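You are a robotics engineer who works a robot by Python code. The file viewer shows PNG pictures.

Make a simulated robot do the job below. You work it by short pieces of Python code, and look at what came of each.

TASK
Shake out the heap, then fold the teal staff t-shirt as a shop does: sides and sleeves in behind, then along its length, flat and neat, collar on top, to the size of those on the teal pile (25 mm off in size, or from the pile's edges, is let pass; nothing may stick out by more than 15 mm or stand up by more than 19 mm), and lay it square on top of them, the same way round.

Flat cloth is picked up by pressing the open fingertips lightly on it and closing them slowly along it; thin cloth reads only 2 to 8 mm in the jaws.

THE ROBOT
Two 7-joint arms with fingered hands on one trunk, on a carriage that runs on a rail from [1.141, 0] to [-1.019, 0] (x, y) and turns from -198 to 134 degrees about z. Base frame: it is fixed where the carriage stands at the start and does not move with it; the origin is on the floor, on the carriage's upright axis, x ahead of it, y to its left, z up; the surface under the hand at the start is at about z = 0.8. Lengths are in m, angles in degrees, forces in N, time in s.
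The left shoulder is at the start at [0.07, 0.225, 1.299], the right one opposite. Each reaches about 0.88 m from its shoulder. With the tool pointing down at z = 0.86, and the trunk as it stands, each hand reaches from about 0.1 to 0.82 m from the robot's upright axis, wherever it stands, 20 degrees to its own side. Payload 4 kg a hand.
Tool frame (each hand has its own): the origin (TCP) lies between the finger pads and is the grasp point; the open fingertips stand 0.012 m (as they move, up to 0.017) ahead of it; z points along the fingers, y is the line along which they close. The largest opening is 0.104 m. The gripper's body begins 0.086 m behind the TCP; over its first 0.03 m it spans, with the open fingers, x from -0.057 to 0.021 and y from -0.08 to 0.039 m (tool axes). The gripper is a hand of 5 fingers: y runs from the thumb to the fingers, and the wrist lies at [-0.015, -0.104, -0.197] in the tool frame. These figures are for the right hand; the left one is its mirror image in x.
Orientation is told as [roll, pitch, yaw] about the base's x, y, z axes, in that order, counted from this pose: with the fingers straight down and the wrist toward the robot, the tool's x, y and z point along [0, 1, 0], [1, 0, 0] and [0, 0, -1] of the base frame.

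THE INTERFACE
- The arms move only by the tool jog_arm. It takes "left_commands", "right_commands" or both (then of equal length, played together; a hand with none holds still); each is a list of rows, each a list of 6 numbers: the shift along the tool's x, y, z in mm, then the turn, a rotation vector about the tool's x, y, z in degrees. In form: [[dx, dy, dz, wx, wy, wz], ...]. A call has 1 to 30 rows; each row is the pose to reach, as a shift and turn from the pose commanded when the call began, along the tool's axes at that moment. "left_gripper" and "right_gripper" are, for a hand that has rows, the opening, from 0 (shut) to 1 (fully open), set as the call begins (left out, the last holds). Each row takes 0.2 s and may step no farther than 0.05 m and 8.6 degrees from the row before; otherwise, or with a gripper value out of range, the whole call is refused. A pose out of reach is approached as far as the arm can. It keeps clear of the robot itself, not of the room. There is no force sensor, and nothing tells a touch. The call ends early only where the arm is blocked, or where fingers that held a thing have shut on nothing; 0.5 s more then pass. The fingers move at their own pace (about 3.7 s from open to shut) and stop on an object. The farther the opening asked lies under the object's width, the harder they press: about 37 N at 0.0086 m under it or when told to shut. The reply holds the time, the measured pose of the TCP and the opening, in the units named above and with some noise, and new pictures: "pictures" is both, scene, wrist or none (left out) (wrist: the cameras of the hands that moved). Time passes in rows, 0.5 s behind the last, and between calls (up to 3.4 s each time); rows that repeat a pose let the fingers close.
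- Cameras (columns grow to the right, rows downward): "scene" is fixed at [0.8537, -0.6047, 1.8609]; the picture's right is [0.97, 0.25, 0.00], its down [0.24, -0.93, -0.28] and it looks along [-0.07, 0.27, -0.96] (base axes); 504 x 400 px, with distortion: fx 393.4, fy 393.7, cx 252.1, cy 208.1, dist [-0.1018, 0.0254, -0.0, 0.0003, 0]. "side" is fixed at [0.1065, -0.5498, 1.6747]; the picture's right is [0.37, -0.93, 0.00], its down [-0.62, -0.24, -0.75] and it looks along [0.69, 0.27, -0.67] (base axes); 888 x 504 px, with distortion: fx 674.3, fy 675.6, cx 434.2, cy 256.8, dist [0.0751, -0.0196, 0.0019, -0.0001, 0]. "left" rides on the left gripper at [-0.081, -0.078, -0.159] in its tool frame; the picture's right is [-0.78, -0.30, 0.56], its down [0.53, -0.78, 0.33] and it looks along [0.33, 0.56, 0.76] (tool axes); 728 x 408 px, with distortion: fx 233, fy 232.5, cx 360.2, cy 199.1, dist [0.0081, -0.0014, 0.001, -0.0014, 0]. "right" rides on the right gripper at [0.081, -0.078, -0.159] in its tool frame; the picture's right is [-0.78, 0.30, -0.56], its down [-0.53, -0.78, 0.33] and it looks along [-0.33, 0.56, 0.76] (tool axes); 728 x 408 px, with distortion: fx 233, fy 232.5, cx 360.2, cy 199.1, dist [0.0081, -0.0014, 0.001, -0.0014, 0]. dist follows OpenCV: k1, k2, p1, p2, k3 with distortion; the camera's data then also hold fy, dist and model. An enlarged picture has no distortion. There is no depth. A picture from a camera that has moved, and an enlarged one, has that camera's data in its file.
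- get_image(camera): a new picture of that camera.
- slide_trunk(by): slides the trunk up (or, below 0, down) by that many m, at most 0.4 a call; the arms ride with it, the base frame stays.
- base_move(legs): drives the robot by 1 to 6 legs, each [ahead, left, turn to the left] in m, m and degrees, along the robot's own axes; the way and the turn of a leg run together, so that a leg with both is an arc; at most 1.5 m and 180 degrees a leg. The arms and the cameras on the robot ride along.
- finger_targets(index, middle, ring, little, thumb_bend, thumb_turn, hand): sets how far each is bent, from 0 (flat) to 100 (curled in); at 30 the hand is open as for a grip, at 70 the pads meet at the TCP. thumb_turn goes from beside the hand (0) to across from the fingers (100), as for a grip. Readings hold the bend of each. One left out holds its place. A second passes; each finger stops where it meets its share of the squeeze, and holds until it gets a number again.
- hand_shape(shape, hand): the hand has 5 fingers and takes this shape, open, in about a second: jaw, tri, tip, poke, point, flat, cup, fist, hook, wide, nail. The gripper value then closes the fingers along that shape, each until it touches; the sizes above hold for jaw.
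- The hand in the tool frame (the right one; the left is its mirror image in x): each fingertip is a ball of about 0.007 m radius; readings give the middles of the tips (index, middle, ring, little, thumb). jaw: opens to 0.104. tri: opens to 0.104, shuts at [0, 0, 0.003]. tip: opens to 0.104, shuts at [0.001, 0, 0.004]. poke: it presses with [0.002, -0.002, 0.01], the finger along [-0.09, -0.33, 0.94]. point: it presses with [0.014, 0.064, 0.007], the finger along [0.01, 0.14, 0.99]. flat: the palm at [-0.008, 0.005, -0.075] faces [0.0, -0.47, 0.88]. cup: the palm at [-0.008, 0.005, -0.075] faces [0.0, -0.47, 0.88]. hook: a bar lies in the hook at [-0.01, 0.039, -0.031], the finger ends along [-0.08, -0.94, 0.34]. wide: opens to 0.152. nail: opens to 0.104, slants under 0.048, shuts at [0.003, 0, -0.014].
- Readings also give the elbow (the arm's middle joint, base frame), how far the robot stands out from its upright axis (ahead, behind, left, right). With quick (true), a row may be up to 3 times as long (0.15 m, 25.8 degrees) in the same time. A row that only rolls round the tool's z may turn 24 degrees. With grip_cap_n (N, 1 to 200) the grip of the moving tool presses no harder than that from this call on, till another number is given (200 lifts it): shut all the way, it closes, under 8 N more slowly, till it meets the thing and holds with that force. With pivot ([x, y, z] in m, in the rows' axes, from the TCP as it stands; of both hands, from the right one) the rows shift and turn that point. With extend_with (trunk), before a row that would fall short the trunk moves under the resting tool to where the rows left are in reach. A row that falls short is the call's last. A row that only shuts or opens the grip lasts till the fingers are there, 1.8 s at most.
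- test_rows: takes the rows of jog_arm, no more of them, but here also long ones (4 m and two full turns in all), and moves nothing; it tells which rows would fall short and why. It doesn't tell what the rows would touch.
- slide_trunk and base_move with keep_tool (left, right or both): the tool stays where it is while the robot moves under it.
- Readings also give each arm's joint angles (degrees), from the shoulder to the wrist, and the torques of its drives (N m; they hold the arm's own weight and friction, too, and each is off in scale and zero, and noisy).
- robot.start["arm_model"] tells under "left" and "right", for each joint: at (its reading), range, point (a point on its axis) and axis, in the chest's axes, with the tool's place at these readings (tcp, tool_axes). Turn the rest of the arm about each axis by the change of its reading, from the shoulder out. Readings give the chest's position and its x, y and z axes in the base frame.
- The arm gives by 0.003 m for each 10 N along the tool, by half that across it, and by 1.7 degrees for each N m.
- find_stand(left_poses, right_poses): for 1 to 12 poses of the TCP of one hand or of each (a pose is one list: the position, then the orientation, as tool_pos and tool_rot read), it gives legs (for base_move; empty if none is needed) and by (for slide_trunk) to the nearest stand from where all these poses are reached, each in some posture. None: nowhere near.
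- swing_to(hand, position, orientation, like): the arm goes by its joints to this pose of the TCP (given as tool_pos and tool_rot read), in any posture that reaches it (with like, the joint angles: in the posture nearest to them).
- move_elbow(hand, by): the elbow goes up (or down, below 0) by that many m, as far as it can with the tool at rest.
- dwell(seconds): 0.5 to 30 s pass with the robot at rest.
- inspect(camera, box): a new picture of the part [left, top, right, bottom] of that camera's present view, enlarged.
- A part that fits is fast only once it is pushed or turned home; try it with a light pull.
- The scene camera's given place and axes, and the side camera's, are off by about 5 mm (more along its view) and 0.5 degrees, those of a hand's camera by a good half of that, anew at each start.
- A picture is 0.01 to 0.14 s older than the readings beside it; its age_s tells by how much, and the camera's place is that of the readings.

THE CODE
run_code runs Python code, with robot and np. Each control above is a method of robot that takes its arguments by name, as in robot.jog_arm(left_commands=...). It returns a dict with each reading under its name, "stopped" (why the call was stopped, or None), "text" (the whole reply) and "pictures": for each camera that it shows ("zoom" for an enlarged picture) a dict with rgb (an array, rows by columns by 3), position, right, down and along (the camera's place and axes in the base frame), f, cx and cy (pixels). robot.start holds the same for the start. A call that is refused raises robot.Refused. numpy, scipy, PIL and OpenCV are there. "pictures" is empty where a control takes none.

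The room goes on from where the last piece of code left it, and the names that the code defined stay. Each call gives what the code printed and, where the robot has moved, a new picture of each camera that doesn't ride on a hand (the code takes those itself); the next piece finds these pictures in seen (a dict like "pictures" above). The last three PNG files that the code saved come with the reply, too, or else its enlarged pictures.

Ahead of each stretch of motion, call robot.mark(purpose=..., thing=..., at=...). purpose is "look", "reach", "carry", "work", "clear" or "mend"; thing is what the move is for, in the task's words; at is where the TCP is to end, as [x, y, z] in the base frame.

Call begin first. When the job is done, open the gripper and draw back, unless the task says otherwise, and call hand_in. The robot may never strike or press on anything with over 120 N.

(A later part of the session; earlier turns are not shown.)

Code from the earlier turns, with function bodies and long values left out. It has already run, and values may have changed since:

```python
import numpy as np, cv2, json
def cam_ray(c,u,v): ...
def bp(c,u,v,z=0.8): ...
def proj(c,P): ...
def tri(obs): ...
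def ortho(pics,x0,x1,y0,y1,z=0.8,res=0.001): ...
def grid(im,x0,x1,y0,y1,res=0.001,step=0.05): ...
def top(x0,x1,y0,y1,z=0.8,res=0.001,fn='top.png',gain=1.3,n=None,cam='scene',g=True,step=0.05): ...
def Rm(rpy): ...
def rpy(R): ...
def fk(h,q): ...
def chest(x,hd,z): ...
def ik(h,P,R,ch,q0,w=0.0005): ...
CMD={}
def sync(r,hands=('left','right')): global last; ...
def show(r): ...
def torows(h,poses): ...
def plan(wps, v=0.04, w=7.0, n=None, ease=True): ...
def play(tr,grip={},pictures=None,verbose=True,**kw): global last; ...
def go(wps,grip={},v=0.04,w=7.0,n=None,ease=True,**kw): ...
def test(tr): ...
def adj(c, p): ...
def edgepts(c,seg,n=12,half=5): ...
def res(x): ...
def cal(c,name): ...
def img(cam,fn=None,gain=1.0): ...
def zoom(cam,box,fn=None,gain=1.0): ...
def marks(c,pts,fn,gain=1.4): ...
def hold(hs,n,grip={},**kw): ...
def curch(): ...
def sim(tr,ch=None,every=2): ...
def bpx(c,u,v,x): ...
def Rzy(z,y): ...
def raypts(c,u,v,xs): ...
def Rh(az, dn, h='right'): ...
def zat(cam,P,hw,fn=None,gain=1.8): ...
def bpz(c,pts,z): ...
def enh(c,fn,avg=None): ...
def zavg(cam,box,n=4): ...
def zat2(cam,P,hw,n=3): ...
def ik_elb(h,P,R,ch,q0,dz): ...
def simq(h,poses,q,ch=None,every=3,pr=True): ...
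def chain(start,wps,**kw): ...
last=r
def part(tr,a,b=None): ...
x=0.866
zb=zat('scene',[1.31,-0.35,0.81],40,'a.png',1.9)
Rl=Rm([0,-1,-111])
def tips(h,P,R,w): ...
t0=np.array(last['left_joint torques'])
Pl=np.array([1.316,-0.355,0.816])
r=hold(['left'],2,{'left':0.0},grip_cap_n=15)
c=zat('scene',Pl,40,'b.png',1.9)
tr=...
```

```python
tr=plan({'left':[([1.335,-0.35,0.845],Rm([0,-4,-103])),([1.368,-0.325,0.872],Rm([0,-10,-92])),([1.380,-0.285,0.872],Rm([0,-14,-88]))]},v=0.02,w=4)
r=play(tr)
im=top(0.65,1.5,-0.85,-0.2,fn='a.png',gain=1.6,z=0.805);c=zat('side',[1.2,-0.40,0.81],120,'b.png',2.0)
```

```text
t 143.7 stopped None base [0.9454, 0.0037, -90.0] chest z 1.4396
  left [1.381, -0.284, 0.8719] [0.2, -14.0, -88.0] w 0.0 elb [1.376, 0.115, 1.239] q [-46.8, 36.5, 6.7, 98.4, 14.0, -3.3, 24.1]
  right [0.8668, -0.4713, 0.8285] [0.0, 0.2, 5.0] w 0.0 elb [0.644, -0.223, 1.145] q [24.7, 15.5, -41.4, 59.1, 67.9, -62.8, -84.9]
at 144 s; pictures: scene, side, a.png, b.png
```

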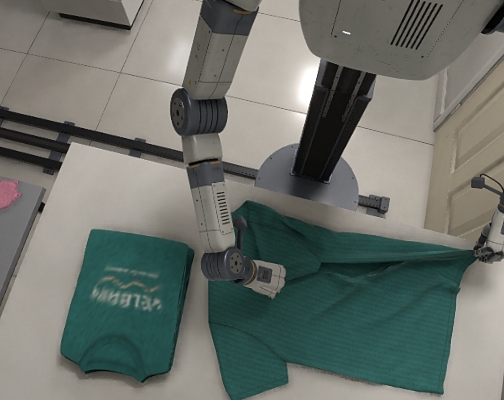

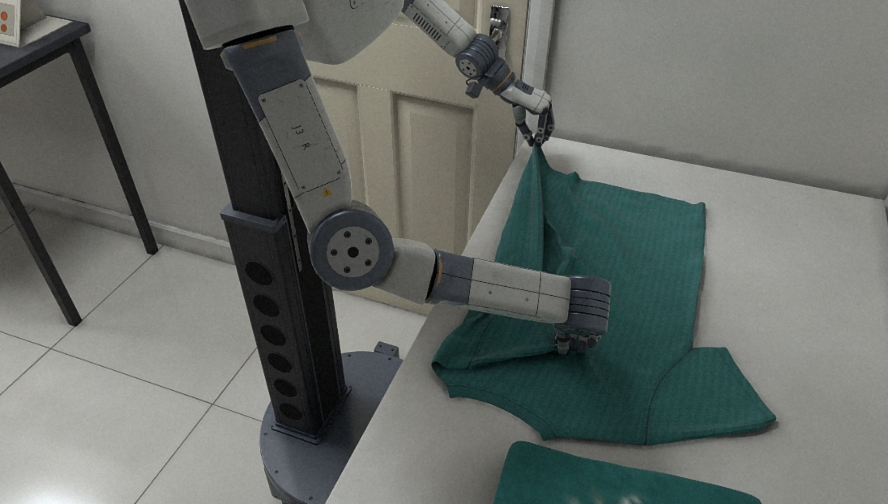

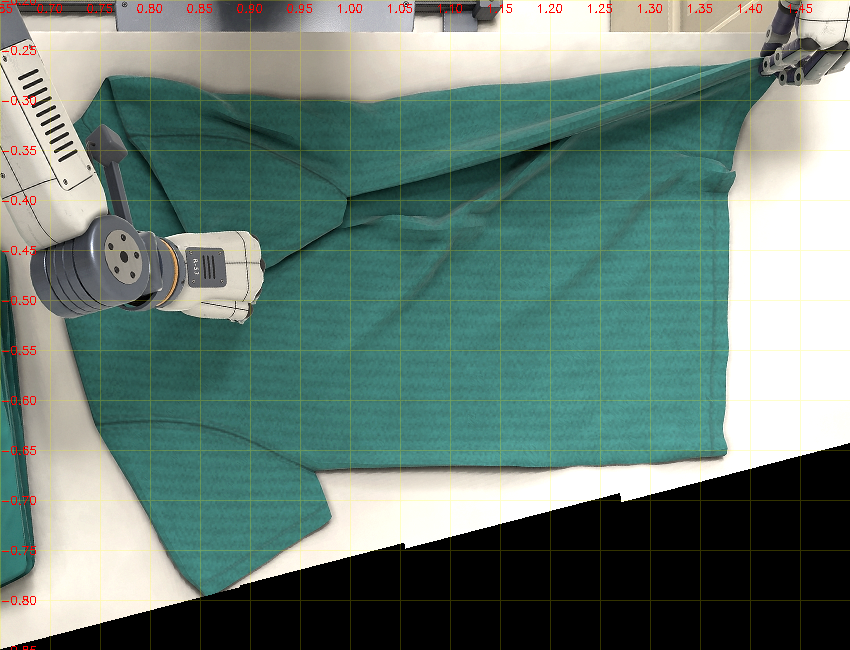

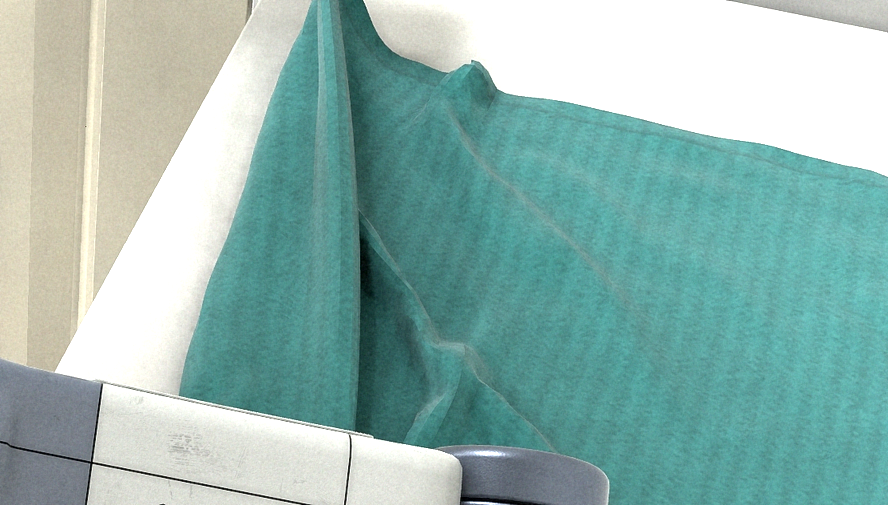

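```python
tr=plan({'right':[([0.860,-0.39,0.935],Rm([0,0,3])),([0.856,-0.305,0.985],Rm([0,0,0])),([0.859,-0.39,0.922],Rm([0,0,3])),([0.861,-0.472,0.829],Rm([0,0,5]))],
 'left':[([1.366,-0.262,0.872],Rm([0,-16,-88])),([1.368,-0.243,0.862],Rm([0,-20,-88])),([1.368,-0.295,0.866],Rm([0,-10,-88])),([1.361,-0.338,0.829],Rm([0,3,-88]))]},v=0.025,w=4)
print([round(float(np.linalg.norm(a[0]-b[0])),3) for a,b in zip(tr['left'],tr['right'])])
robot.mark(purpose='work',thing='fold the near side of the teal t-shirt in',at=[0.861,-0.472,0.829])
r=play(tr)
im=top(0.65,1.5,-0.85,-0.2,fn='a.png',gain=1.6,z=0.805);c=zat('side',[1.2,-0.40,0.81],120,'b.png',2.0);c=img('right','c.png',1.6)
```

```text
[0.546, 0.54, 0.535, 0.531, 0.528, 0.526, 0.526, 0.526, 0.528, 0.53, 0.53, 0.528, 0.525, 0.522, 0.521, 0.52, 0.519, 0.519, 0.518, 0.518, 0.518]
t 148.5 stopped None base [0.9454, 0.0037, -90.0] chest z 1.4398
  left [1.362, -0.3375, 0.8287] [0.0, 2.8, -88.3] w 0.0 elb [1.413, 0.017, 1.216] q [-25.7, 45.9, -11.9, 91.9, 22.5, -25.0, 26.9]
  right [0.8622, -0.4708, 0.8295] [0.0, -0.2, 5.2] w 0.0 elb [0.64, -0.223, 1.146] q [24.7, 16.3, -41.6, 59.3, 69.2, -62.9, -85.7]
at 149 s; pictures: scene, side, a.png, b.png, c.png
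```

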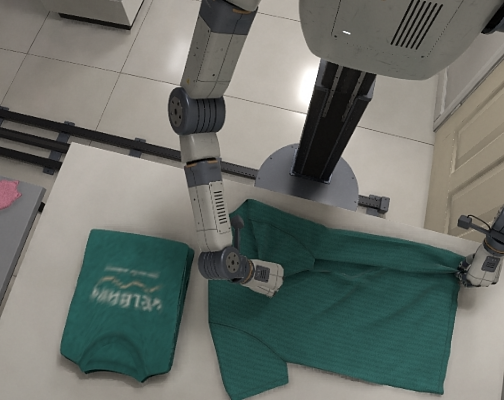

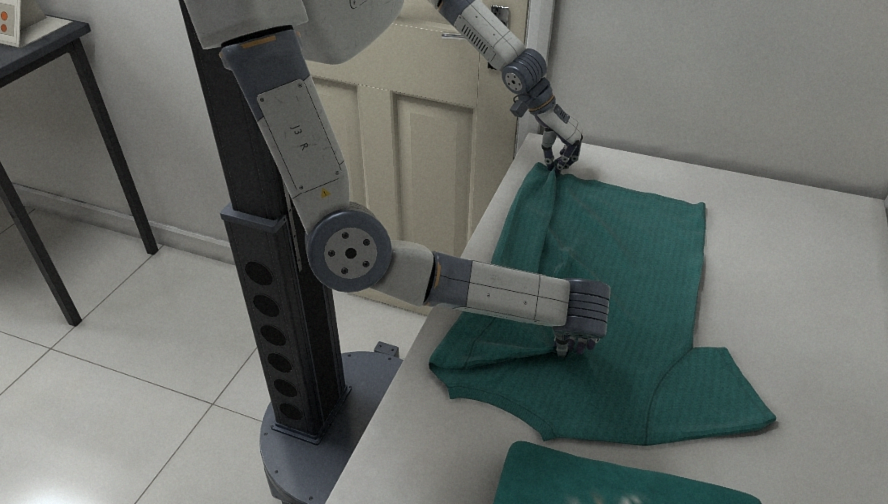

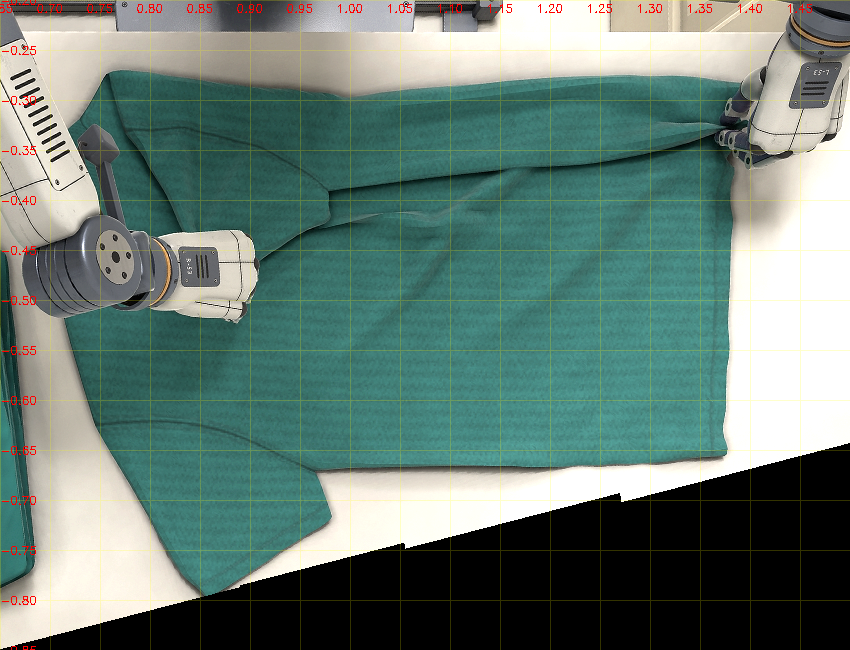

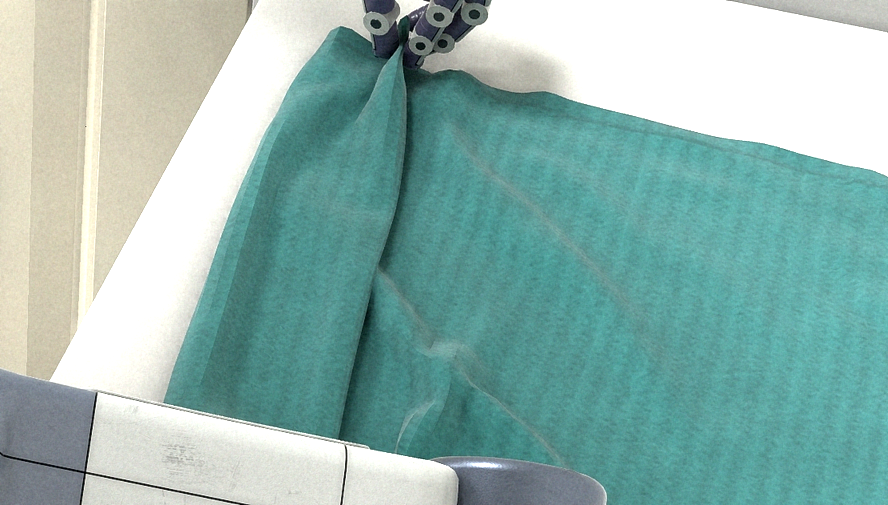

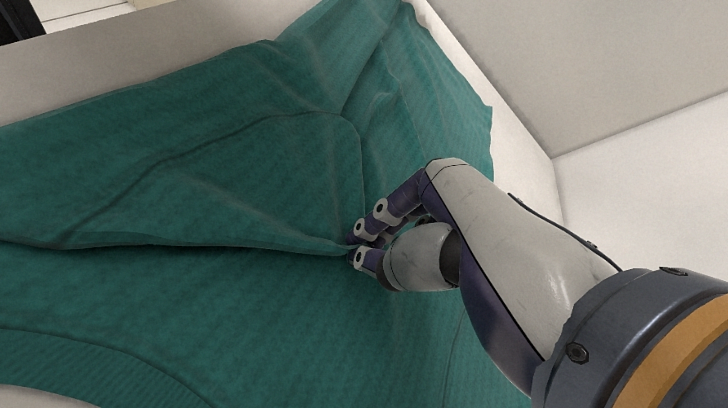

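```python
robot.mark(purpose='clear',thing='near side of the teal t-shirt',at=[0.85,-0.50,0.95])
r=hold(['left','right'],1,{'left':0.4,'right':0.4},verbose=False)
tr=plan({'right':[([0.861,-0.485,0.865],Rm([0,0,3])),([0.84,-0.53,0.99],Rm([0,-8,-15]))],
 'left':[([1.366,-0.362,0.853],Rm([0,2,-90])),([1.33,-0.50,0.98],Rm([0,-15,-95]))]},v=[0.02,0.04],w=6)
r=play(tr)
im=top(0.65,1.5,-0.85,-0.2,fn='a.png',gain=1.6,z=0.805);im=top(0.65,1.5,-0.85,-0.2,fn='b.png',gain=1.7,z=0.805,cam='side',n=2)
```

```text
t 152.0 stopped None base [0.9454, 0.0037, -90.0] chest z 1.4398
  left [1.3312, -0.4997, 0.9806] [0.1, -14.7, -95.1] w 0.0427 elb [1.435, -0.049, 1.224] q [-10.6, 51.3, -11.9, 101.7, 27.0, -28.3, 24.8]
  right [0.8408, -0.5293, 0.9908] [0.0, -8.0, -15.1] w 0.0414 elb [0.584, -0.215, 1.164] q [24.4, 25.8, -31.1, 84.9, 69.6, -66.2, -56.0]
at 152 s; pictures: scene, side, a.png, b.png
```

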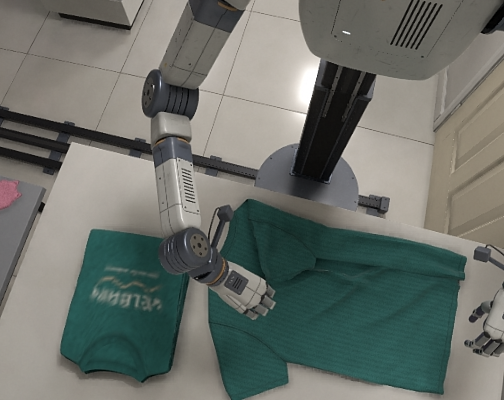

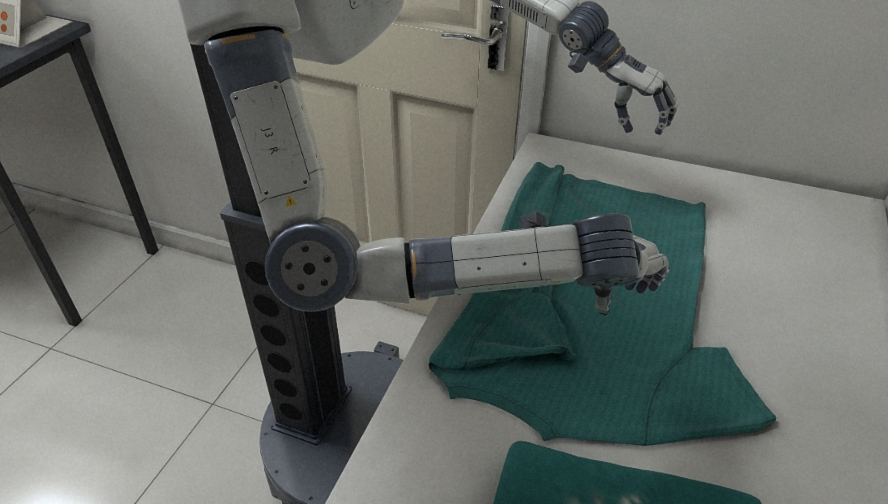

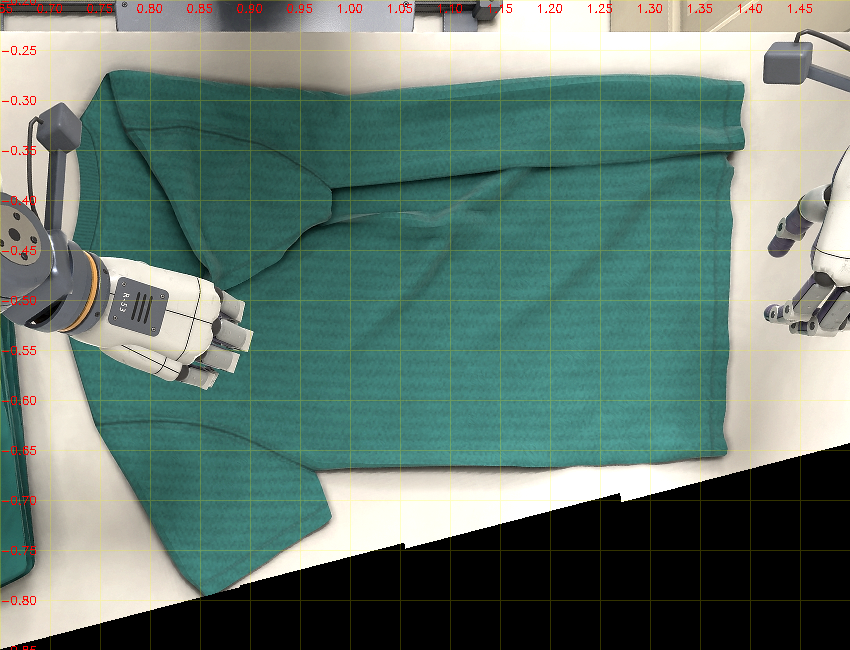

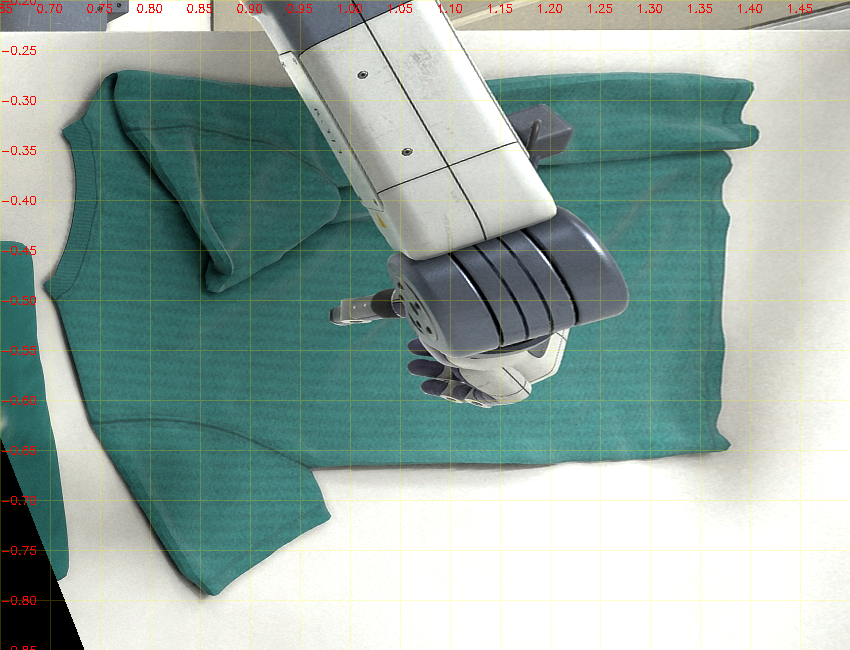

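```python
GR=np.array([0.856,-0.768,0.8135]);RR=Rm([0,0,-12]);GL=np.array([1.349,-0.645,0.8135]);RL=Rm([0,-1,-88])
def standsim(xr,hd,zt,poses,every=6,dzl=None):
    c0,C0=curch();x0,_,h0=last['robot x, y, heading'];out={}
    for h in poses:
        q=np.array(last[h+'_joint angles']);mx=0
        for s_ in np.linspace(0,1,6)[1:]:
            q,e,a,pts=ik(h,*CMD[h],chest(x0+(xr-x0)*s_,h0+(hd-h0)*s_,c0[2]),q);mx=max(mx,pts[3][0])
        for s_ in np.linspace(0,1,6)[1:]:
            q,e,a,pts=ik(h,*CMD[h],chest(xr,hd,c0[2]+(zt-c0[2])*s_),q);mx=max(mx,pts[3][0])
        print(h,'after stand: elb',pts[3].round(2),'max x',round(mx,3),q.round(0))
        out[h]=simq(h,poses[h],q,chest(xr,hd,zt),every)
    return out
wp={'right':[(GR+[0,0,0.05],RR),(GR,RR),([0.856,-0.70,0.96],Rm([0,0,-12])),([0.856,-0.56,1.0],Rm([0,0,-8])),([0.86,-0.375,0.84],Rm([0,0,-5]))],
    'left':[(GL+[0,0,0.05],RL),(GL,RL),([1.352,-0.62,0.87],RL),([1.352,-0.56,0.885],Rm([0,-12,-88])),([1.352,-0.49,0.83],Rm([0,-20,-88]))]}
tr=plan(wp)
o=standsim(0.945,-70,1.22,tr,4)
```

```text
right after stand: elb [ 0.5  -0.3   1.05] max x 0.575 [ 12.  59.  -2. 118.  87. -73. -27.]
right 0 [ 0.84 -0.56  0.99] err 0.000 0.0 elb [ 0.52 -0.31  1.05] q [ 19.  57.  -6. 113.  86. -75. -29.]
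right 4 [ 0.85 -0.72  0.94] err 0.000 0.0 elb [ 0.63 -0.41  1.05] q [ 48.  39. -23.  67.  78. -81. -52.]
right 8 [ 0.86 -0.77  0.83] err 0.000 0.0 elb [ 0.71 -0.45  1.07] q [ 58.  27. -28.  31.  74. -74. -75.]
right 12 [ 0.86 -0.73  0.92] err 0.000 0.0 elb [ 0.65 -0.42  1.06] q [ 51.  37. -26.  63.  75. -82. -55.]
right 16 [ 0.86 -0.61  0.99] err 0.000 0.0 elb [ 0.57 -0.38  1.05] q [ 38.  49. -19.  98.  82. -88. -34.]
right 20 [ 0.86 -0.48  0.97] err 0.000 0.0 elb [ 0.51 -0.31  1.05] q [ 16.  57. -10. 124.  83. -81. -24.]
right 24 [ 0.86 -0.38  0.86] err 0.000 0.0 elb [ 0.49 -0.21  1.02] q [-13.  55.  -8. 134.  66. -65. -28.]
right 25 [ 0.86 -0.38  0.84] err 0.000 0.0 elb [ 0.49 -0.2   1.02] q [-16.  54. -10. 133.  64. -63. -30.]
left after stand: elb [ 1.44 -0.07  1.02] max x 1.444 [ 35.  42. -30. 110.  44. -64.  15.]
left 0 [ 1.33 -0.52  0.98] err 0.000 0.0 elb [ 1.44 -0.08  1.02] q [ 38.  40. -31. 107.  44. -65.  14.]
left 4 [ 1.35 -0.62  0.94] err 0.000 0.0 elb [ 1.39 -0.18  1.03] q [ 51.  25. -38.  77.  41. -64.   8.]
left 8 [ 1.35 -0.64  0.83] err 0.000 0.0 elb [ 1.35 -0.22  1.03] q [ 53.  16. -42.  54.  39. -54.   3.]
left 12 [ 1.35 -0.63  0.86] err 0.000 0.0 elb [ 1.37 -0.2   1.03] q [ 51.  19. -41.  62.  39. -59.   6.]
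left 16 [ 1.35 -0.58  0.88] err 0.000 0.0 elb [ 1.4  -0.13  1.  ] q [ 41.  29. -38.  84.  36. -59.  13.]
left 20 [ 1.35 -0.53  0.88] err 0.000 0.0 elb [ 1.41 -0.06  0.98] q [ 29.  37. -34.  98.  32. -52.  18.]
left 24 [ 1.35 -0.49  0.84] err 0.000 0.0 elb [ 1.41 -0.01  0.97] q [ 18.  39. -31. 101.  26. -41.  20.]
left 25 [ 1.35 -0.49  0.83] err 0.000 0.0 elb [ 1.41 -0.01  0.97] q [ 17.  39. -31. 101.  25. -40.  20.]
at 152 s; pictures: none, as the robot has not moved
```

```python
PR=GR+[0,0,0.06];PL=GL+[0,0,0.06]
tr=plan({'right':[(PR+[0,0,0.22],RR)],'left':[(PL+[0,0,0.22],RL)]})
o=standsim(0.91,-70,1.44,tr,3)
tr2=chain({'right':(PR,RR),'left':(PL,RL)},{h:wp[h][1:] for h in wp})
for h in tr2: simq(h,tr2[h],o[h][0],chest(0.91,-70,1.22),4)
```

```text
right after stand: elb [ 0.53 -0.25  1.18] max x 0.571 [  3.  42. -15. 100.  72. -56. -47.]
right 0 [ 0.84 -0.54  1.  ] err 0.000 0.0 elb [ 0.53 -0.26  1.18] q [  6.  41. -15.  98.  72. -58. -47.]
right 3 [ 0.85 -0.63  1.04] err 0.000 0.0 elb [ 0.58 -0.34  1.2 ] q [ 25.  38. -20.  82.  73. -68. -50.]
right 6 [ 0.85 -0.73  1.08] err 0.000 0.0 elb [ 0.64 -0.42  1.25] q [ 48.  31. -25.  56.  71. -75. -60.]
right 8 [ 0.86 -0.77  1.09] err 0.000 0.0 elb [ 0.68 -0.45  1.29] q [ 59.  26. -27.  38.  70. -76. -67.]
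left after stand: elb [ 1.38 -0.03  1.19] max x 1.424 [ 23.  38. -38.  85.  43. -32.   1.]
left 0 [ 1.33 -0.51  0.99] err 0.000 0.0 elb [ 1.38 -0.04  1.19] q [ 25.  38. -38.  84.  43. -34.   2.]
left 3 [ 1.34 -0.56  1.03] err 0.000 0.0 elb [ 1.37 -0.11  1.21] q [ 37.  32. -40.  77.  43. -46.   3.]
left 6 [ 1.35 -0.62  1.08] err 0.000 0.0 elb [ 1.35 -0.19  1.25] q [ 51.  23. -41.  62.  44. -55.   2.]
left 8 [ 1.35 -0.64  1.09] err 0.000 0.0 elb [ 1.34 -0.22  1.27] q [ 57.  19. -42.  53.  44. -57.   0.]
right 0 [ 0.86 -0.77  0.85] err 0.000 0.0 elb [ 0.69 -0.45  1.07] q [ 58.  25. -27.  34.  70. -74. -70.]
right 4 [ 0.86 -0.74  0.89] err 0.000 0.0 elb [ 0.65 -0.43  1.05] q [ 52.  30. -26.  54.  70. -79. -58.]
right 8 [ 0.86 -0.64  0.99] err 0.000 0.0 elb [ 0.59 -0.4   1.04] q [ 44.  41. -21.  90.  75. -89. -36.]
right 12 [ 0.86 -0.51  0.99] err 0.000 0.0 elb [ 0.53 -0.34  1.02] q [ 27.  48. -14. 119.  78. -88. -22.]
right 16 [ 0.86 -0.4   0.89] err 0.000 0.0 elb [ 0.49 -0.25  0.99] q [  0.  49. -14. 133.  65. -74. -22.]
right 18 [ 0.86 -0.38  0.84] err 0.000 0.0 elb [ 0.48 -0.22  0.99] q [ -8.  48. -16. 133.  58. -68. -26.]
left 0 [ 1.35 -0.64  0.85] err 0.000 0.0 elb [ 1.33 -0.22  1.05] q [ 56.  19. -42.  51.  44. -54.  -1.]
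left 4 [ 1.35 -0.64  0.84] err 0.000 0.0 elb [ 1.33 -0.21  1.04] q [ 54.  20. -42.  53.  44. -54.  -1.]
left 8 [ 1.35 -0.59  0.88] err 0.000 0.0 elb [ 1.37 -0.15  1.02] q [ 46.  29. -39.  75.  42. -57.   7.]
left 12 [ 1.35 -0.54  0.88] err 0.000 0.0 elb [ 1.39 -0.07  1.  ] q [ 34.  39. -35.  92.  39. -50.  13.]
left 16 [ 1.35 -0.5   0.85] err 0.000 0.0 elb [ 1.39 -0.02  0.99] q [ 22.  43. -32.  98.  34. -40.  16.]
left 18 [ 1.35 -0.49  0.83] err 0.000 0.0 elb [ 1.39 -0.    0.98] q [ 19.  43. -31.  97.  32. -36.  16.]
at 152 s; pictures: none, as the robot has not moved
```

```python
robot.mark(purpose='reach',thing='far sleeve and far hem corner of the teal t-shirt',at=GR.tolist())
r=robot.base_move(legs=[[0,-0.035,0],[0,0,20]],keep_tool='both');sync(r);show(r)
tr=plan({'right':[(PR+[0,0,0.22],RR)],'left':[(PL+[0,0,0.22],RL)]});r=test(tr)
r=play(tr,{'right':0.48,'left':0.42})
if last['left_elbow'][0]<1.39:
    r=robot.slide_trunk(by=-0.22);sync(r);show(r)
    c=zat('right',GR,110);marks(c,tips('right',GR,RR,0.05),'a.png',1.7)
    c=zat('left',GL,110);marks(c,tips('left',GL,RL,0.044),'b.png',1.6)
```

```text
t 156.4 stopped None base [0.9104, -0.0003, -70.0] chest z 1.4402
  left [1.3294, -0.5001, 0.9802] [-0.2, -14.9, -94.9] w 0.0427 elb [1.381, -0.035, 1.197] q [23.7, 39.1, -40.0, 85.2, 42.6, -31.1, 3.2]
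  right [0.8387, -0.5288, 0.9903] [-0.1, -8.1, -14.8] w 0.0414 elb [0.524, -0.247, 1.185] q [2.4, 41.9, -14.6, 100.0, 72.4, -56.0, -47.4]
every row is in reach
left fingertips at the last pose, as now bent (base frame): [[1.344, -0.673, 1.09], [1.361, -0.672, 1.09], [1.377, -0.673, 1.094], [1.392, -0.673, 1.106], [1.348, -0.616, 1.09]]
right fingertips at the last pose, as now bent (base frame): [[0.885, -0.768, 1.09], [0.882, -0.784, 1.09], [0.878, -0.801, 1.094], [0.877, -0.816, 1.106], [0.828, -0.762, 1.091]]
t 158.7 stopped None base [0.9104, -0.0003, -70.0] chest z 1.4402
  left [1.3495, -0.6449, 1.0937] [-0.2, -1.2, -88.2] w 0.0442 elb [1.339, -0.216, 1.275] q [56.8, 19.9, -42.9, 53.7, 45.2, -56.8, 0.3]
  right [0.8566, -0.7675, 1.0937] [0.1, 0.2, -12.1] w 0.0486 elb [0.682, -0.448, 1.294] q [58.6, 26.4, -27.3, 38.4, 70.2, -76.3, -66.8]
t 162.0 stopped None base [0.9104, -0.0003, -70.0] chest z 1.2201
  left [1.3493, -0.6447, 0.8751] [-0.2, -1.3, -88.2] w 0.0442 elb [1.34, -0.216, 1.056] q [57.0, 20.1, -43.3, 53.9, 45.3, -56.8, 0.6]
  right [0.8562, -0.7672, 0.8748] [-0.1, 0.1, -12.1] w 0.0486 elb [0.681, -0.447, 1.074] q [58.4, 26.7, -27.5, 39.0, 70.4, -76.3, -66.4]
at 162 s; pictures: scene, side, a.png, b.png
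```

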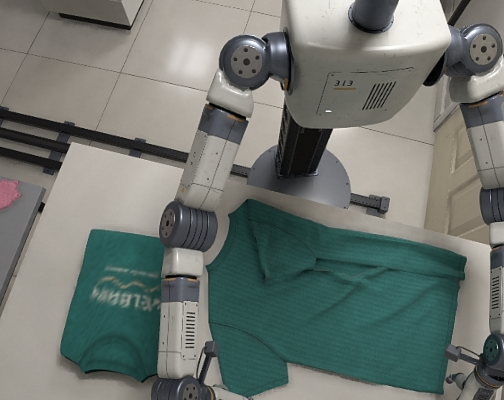

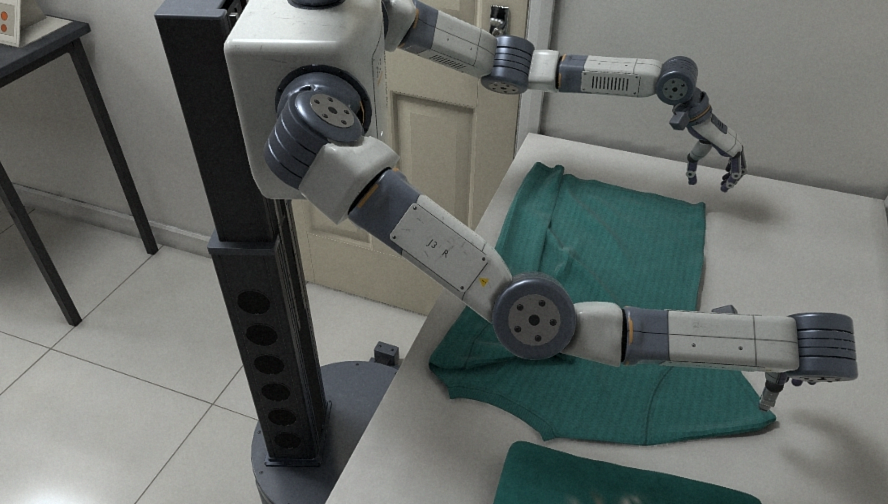

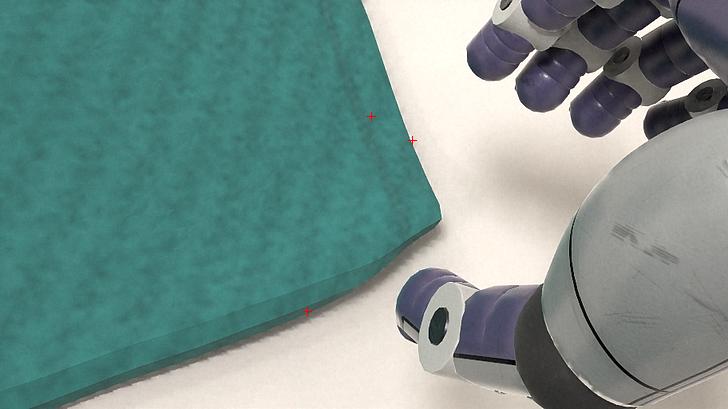

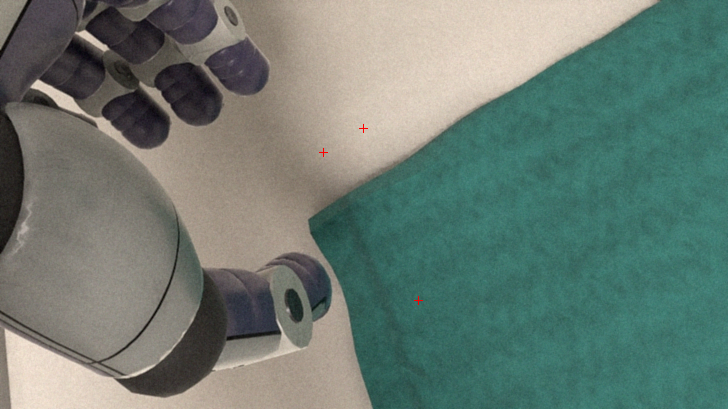

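```python
GR=np.array([0.849,-0.769,0.8138]);GL=np.array([1.348,-0.644,0.8138]);RR=Rm([0,-1,-12])
r=go({'right':[(GR,RR)],'left':[(GL,RL)]},v=0.016,verbose=False)
print(r['right_tool_pos'],r['left_tool_pos'])
r=hold(['left','right'],2,{'left':0.0,'right':0.0},grip_cap_n=15)
print(r['left_fingertips'],r['right_fingertips'])
c=zat('right',GR,90,'a.png',1.8);c=zat('left',GL,90,'b.png',1.7)
```

```text
[0.8488, -0.7691, 0.8133] [1.3479, -0.6435, 0.8135]
t 166.9 stopped None base [0.9104, -0.0003, -70.0] chest z 1.2201
  left [1.3473, -0.6435, 0.8137] [0.2, -0.7, -87.7] w 0.0 elb [1.321, -0.22, 1.04] q [54.4, 16.7, -43.7, 45.7, 44.5, -49.5, -2.5]
  right [0.8485, -0.7688, 0.8134] [0.2, -1.0, -12.0] w 0.0 elb [0.705, -0.451, 1.076] q [59.7, 22.6, -25.8, 22.9, 71.6, -70.5, -79.3]
[[-0.0017, 0.003, 0.0041], [0.0109, 0.002, 0.0042], [0.0269, 0.0, 0.0009], [0.0424, 0.0024, -0.0122], [0.0035, -0.0118, 0.0026]] [[0.004, 0.0031, 0.0039], [-0.0102, 0.0028, 0.0051], [-0.0279, -0.0003, 0.0013], [-0.0427, 0.002, -0.0126], [-0.0012, -0.0126, 0.0044]]
at 167 s; pictures: scene, side, a.png, b.png
```

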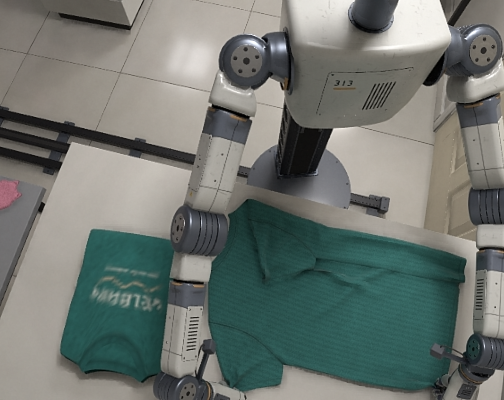

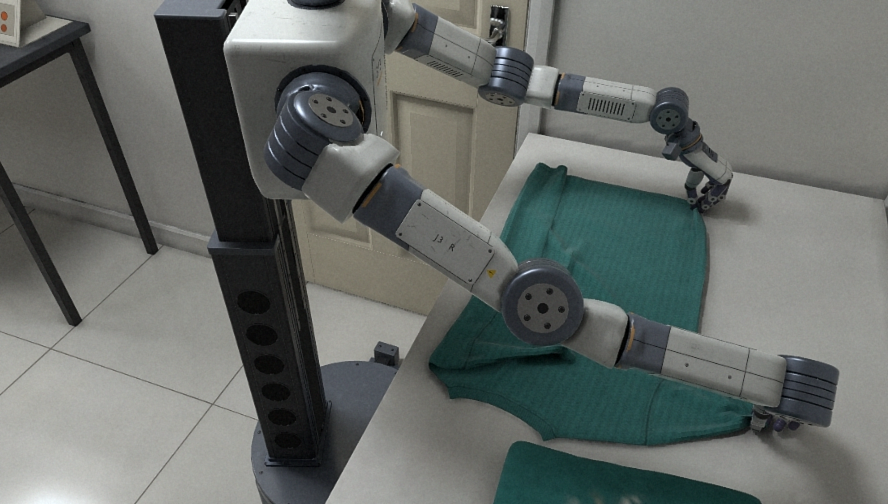

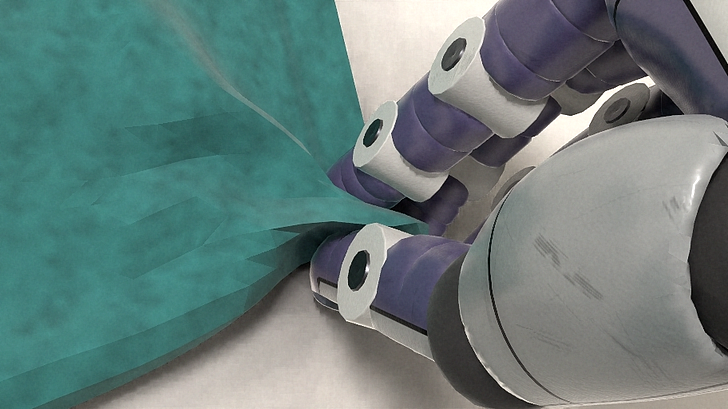

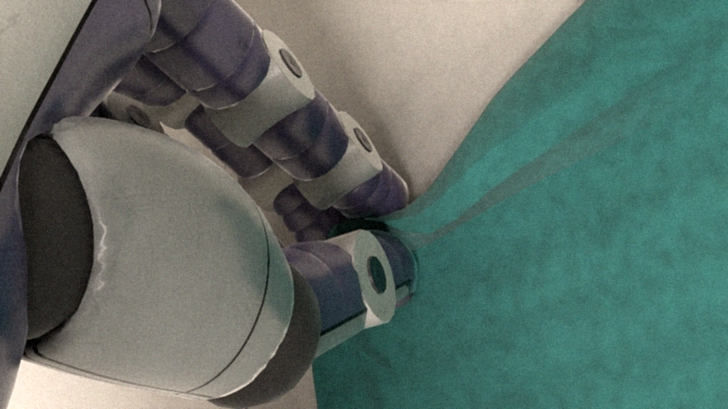

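```python
tr=plan({'right':[([0.848,-0.755,0.86],RR),([0.846,-0.705,0.935],Rm([0,0,-12])),([0.845,-0.60,0.998],Rm([0,0,-12])),([0.845,-0.53,0.995],Rm([-3,0,-10])),([0.847,-0.445,0.93],Rm([-8,0,-8])),([0.850,-0.372,0.842],Rm([-12,0,-6]))],
 'left':[([1.349,-0.639,0.835],RL),([1.351,-0.618,0.865],Rm([0,-3,-88])),([1.353,-0.578,0.885],Rm([0,-8,-88])),([1.353,-0.55,0.882],Rm([0,-12,-88])),([1.352,-0.518,0.862],Rm([0,-16,-88])),([1.350,-0.492,0.832],Rm([0,-18,-88]))]},v=0.028,w=5)
print([round(float(np.linalg.norm(a[0]-b[0])),3) for a,b in zip(tr['left'],tr['right'])])
sim(tr,every=6);r=test(tr)
robot.mark(purpose='work',thing='fold the far side and sleeve of the teal t-shirt in',at=[0.85,-0.372,0.842])
if 'every row is in reach' in r['text']:
    r=play(tr)
    im=top(0.65,1.5,-0.75,-0.2,fn='a.png',gain=1.6,z=0.81);im=top(0.65,1.5,-0.75,-0.2,fn='b.png',gain=1.7,z=0.81,cam='side',n=2);c=img('right','c.png',1.6)
```

```text
[0.514, 0.515, 0.515, 0.516, 0.517, 0.517, 0.518, 0.519, 0.521, 0.521, 0.521, 0.52, 0.521, 0.52, 0.518, 0.516, 0.515, 0.514, 0.514, 0.514, 0.514, 0.514]
right 0 [ 0.85 -0.77  0.83] err 0.000 0.0 elb [ 0.69 -0.44  1.07] q [ 57.  24. -26.  30.  71. -72. -75.]
right 6 [ 0.85 -0.68  0.96] err 0.000 0.0 elb [ 0.6  -0.41  1.05] q [ 46.  39. -22.  78.  73. -86. -43.]
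right 12 [ 0.85 -0.53  0.99] err 0.000 0.0 elb [ 0.53 -0.34  1.03] q [ 27.  49. -13. 118.  76. -87. -23.]
right 18 [ 0.85 -0.41  0.89] err 0.000 0.0 elb [ 0.47 -0.24  1.02] q [ -5.  54. -13. 139.  55. -67. -20.]
right 21 [ 0.85 -0.37  0.84] err 0.000 0.0 elb [ 0.46 -0.19  1.01] q [-16.  51. -17. 140.  42. -60. -23.]
left 0 [ 1.35 -0.64  0.82] err 0.000 0.0 elb [ 1.32 -0.22  1.04] q [ 54.  17. -43.  47.  45. -50.  -3.]
left 6 [ 1.35 -0.61  0.87] err 0.000 0.0 elb [ 1.36 -0.17  1.03] q [ 49.  27. -41.  68.  43. -57.   5.]
left 12 [ 1.35 -0.55  0.88] err 0.000 0.0 elb [ 1.39 -0.09  1.01] q [ 37.  37. -36.  89.  40. -52.  12.]
left 18 [ 1.35 -0.5   0.85] err 0.000 0.0 elb [ 1.39 -0.03  0.99] q [ 24.  42. -33.  97.  35. -43.  16.]
left 21 [ 1.35 -0.49  0.83] err 0.000 0.0 elb [ 1.39 -0.01  0.98] q [ 20.  42. -32.  97.  33. -39.  16.]
every row is in reach
left fingertips at the last pose, as now bent (base frame): [[1.347, -0.496, 0.828], [1.36, -0.495, 0.828], [1.376, -0.491, 0.83], [1.392, -0.488, 0.843], [1.352, -0.482, 0.825]]
right fingertips at the last pose, as now bent (base frame): [[0.853, -0.369, 0.837], [0.852, -0.383, 0.839], [0.847, -0.4, 0.846], [0.848, -0.412, 0.862], [0.838, -0.373, 0.838]]
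t 171.8 stopped None base [0.9104, -0.0002, -70.0] chest z 1.2199
  left [1.3492, -0.4918, 0.8314] [0.2, -17.9, -87.9] w 0.0 elb [1.396, -0.013, 0.989] q [21.4, 43.6, -34.0, 97.6, 32.0, -38.7, 18.8]
  right [0.8492, -0.3723, 0.8417] [-11.7, -0.2, -6.1] w 0.0 elb [0.465, -0.188, 1.003] q [-17.0, 50.3, -15.2, 139.5, 43.0, -60.4, -23.8]
at 172 s; pictures: scene, side, a.png, b.png, c.png
```

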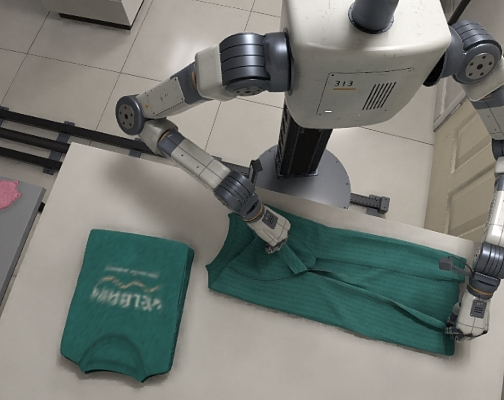

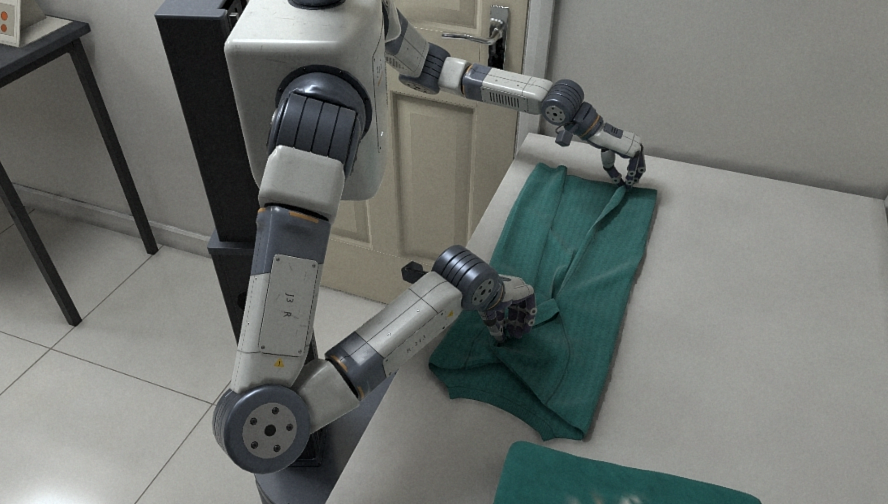

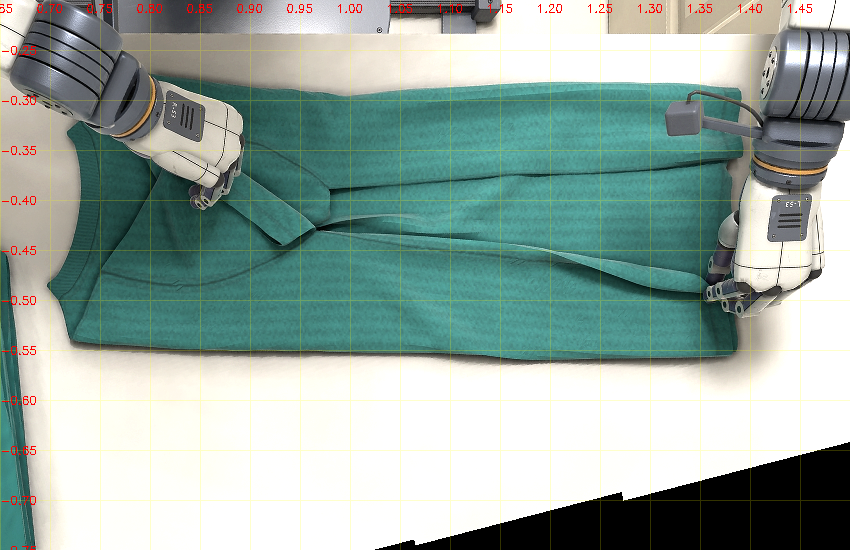

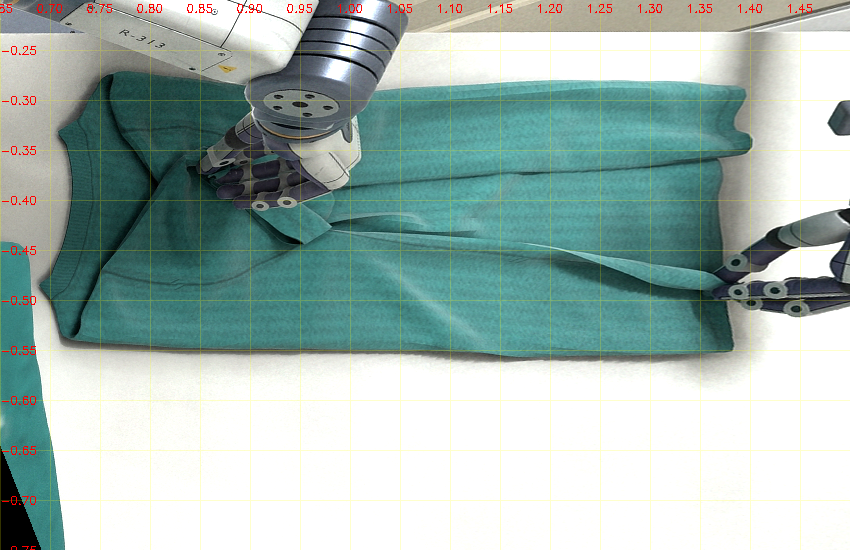

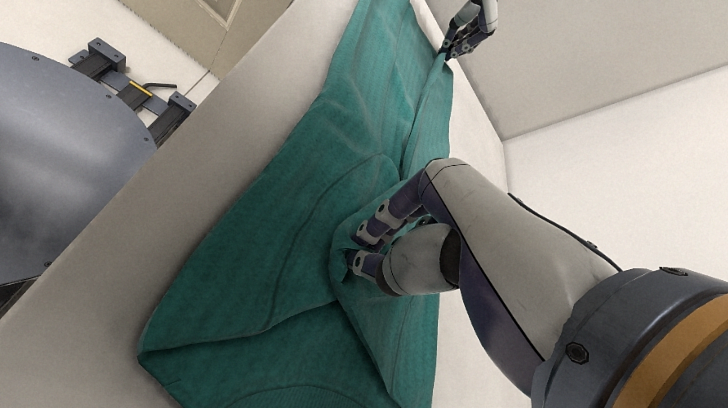

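```python
robot.mark(purpose='clear',thing='far side of the teal t-shirt',at=[0.80,-0.38,0.95])
r=hold(['left','right'],1,{'left':0.4,'right':0.4},verbose=False)
tr=plan({'right':[([0.852,-0.36,0.868],Rm([-10,0,-6])),([0.76,-0.42,0.95],Rm([0,-5,-20]))],
 'left':[([1.352,-0.472,0.852],Rm([0,-15,-88])),([1.33,-0.50,0.93],Rm([0,-10,-90]))]},v=[0.018,0.035],w=6)
r=play(tr)
im=top(0.65,1.5,-0.7,-0.2,fn='a.png',gain=1.6,z=0.81);im=top(0.65,1.5,-0.7,-0.2,fn='b.png',gain=1.7,z=0.81,cam='side',n=2);c=img('right','c.png',1.6)
```

```text
!! ['right', 'left'] t: 174.5
left_tool_pos: [1.3492, -0.4727, 0.8712]
left_tool_rot: [0.4, -13.1, -88.5]
left_grip_width: 0.0416
left_shape: jaw
left_bend: [54.0, 54.0, 54.0, 54.0, 55.0, 100.0]
left_fingertips: [[-0.0063, 0.0278, 0.0041], [0.0113, 0.0274, 0.0044], [0.0276, 0.0284, 0.0], [0.0425, 0.0301, -0.0122], [-0.0001, -0.0293, 0.0021]]
left_joint angles: [24.6, 48.0, -33.6, 104.2, 37.7, -48.9, 19.4]
left_joint torques: [12.35, 6.78, 5.27, 0.96, -0.37, 1.14, -0.29]
left_elbow: [1.416, -0.011, 1.012]
right_tool_pos: [0.8497, -0.362, 0.8738]
right_tool_rot: [-9.0, -0.6, -7.0]
right_grip_width: 0.0415
right_shap
t 174.5 stopped None base [0.9104, -0.0002, -70.0] chest z 1.2198
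  left [1.3492, -0.4727, 0.8712] [0.4, -13.1, -88.5] w 0.0416 elb [1.416, -0.011, 1.012] q [24.6, 48.0, -33.6, 104.2, 37.7, -48.9, 19.4]
  right [0.8497, -0.362, 0.8738] [-9.0, -0.6, -7.0] w 0.0415 elb [0.461, -0.199, 1.01] q [-15.3, 52.2, -12.4, 143.9, 47.7, -64.8, -19.0]
at 174 s; pictures: scene, side, a.png, b.png, c.png
```

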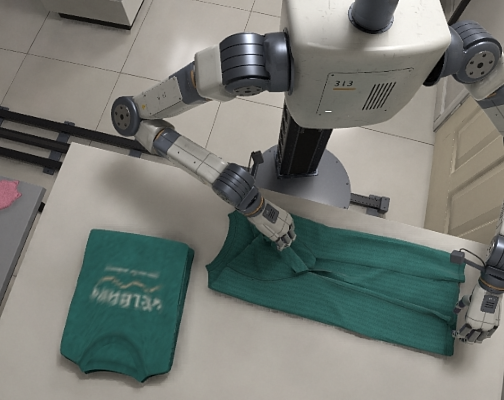

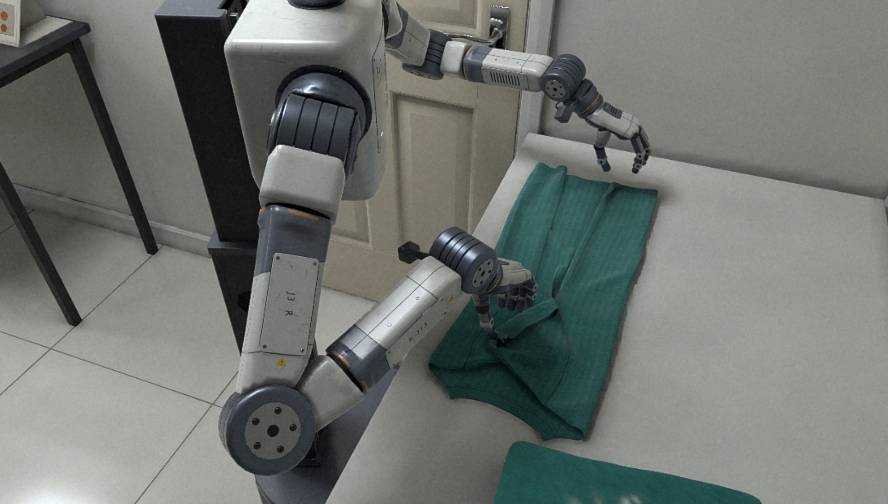

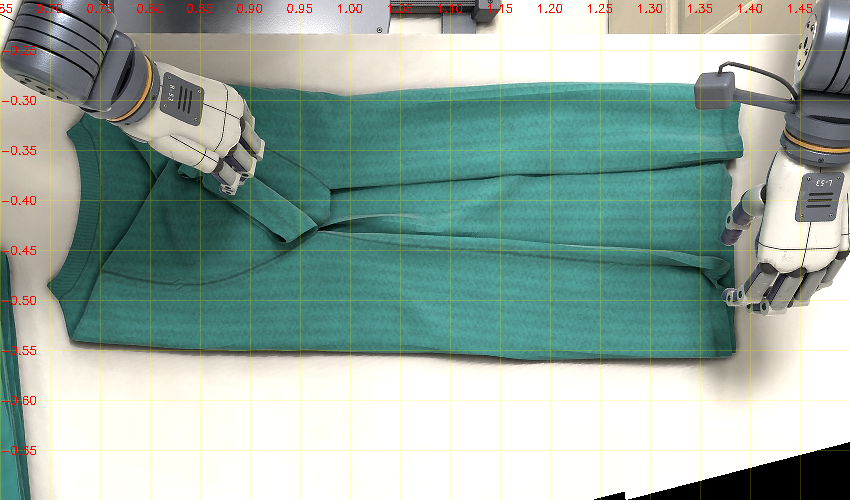

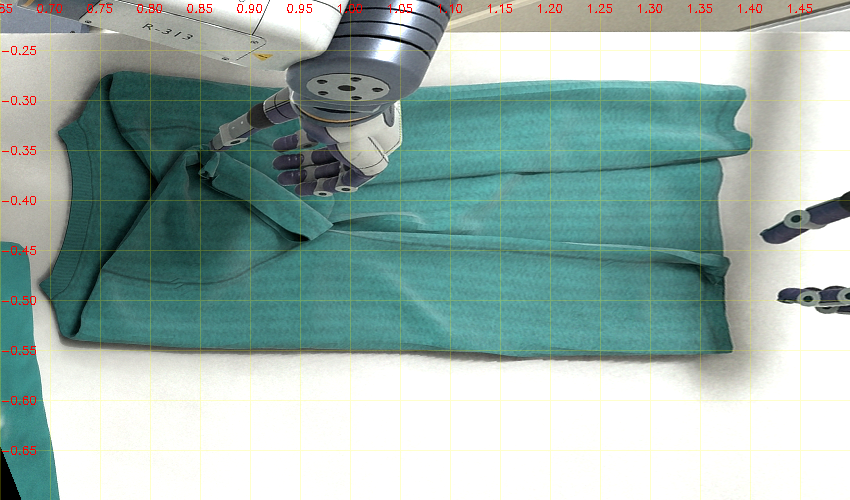

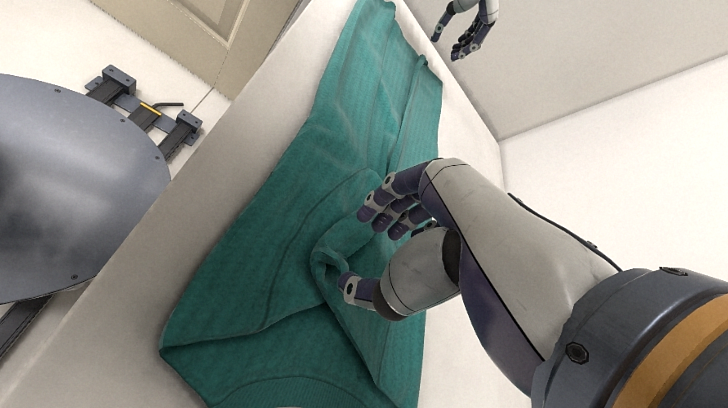

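```python
r=robot.slide_trunk(by=0.12);sync(r);show(r)
T=np.array([0.89,-0.40,0.82])
za=zat('side',T,95,'a.png',2.2);zb=zat('scene',T,60,'b.png',2.0);zc=zat('right',T,120,'c.png',2.0)
```

```text
t 176.5 stopped None base [0.9104, -0.0003, -70.0] chest z 1.34
  left [1.3489, -0.4728, 0.9902] [0.4, -13.1, -88.5] w 0.0416 elb [1.417, -0.011, 1.134] q [24.9, 48.3, -34.4, 104.2, 37.6, -48.5, 20.0]
  right [0.85, -0.3621, 0.9935] [-9.0, -0.6, -7.0] w 0.0415 elb [0.463, -0.196, 1.128] q [-15.6, 51.5, -12.0, 143.8, 47.8, -65.2, -19.5]
at 176 s; pictures: scene, side, a.png, b.png, c.png
```

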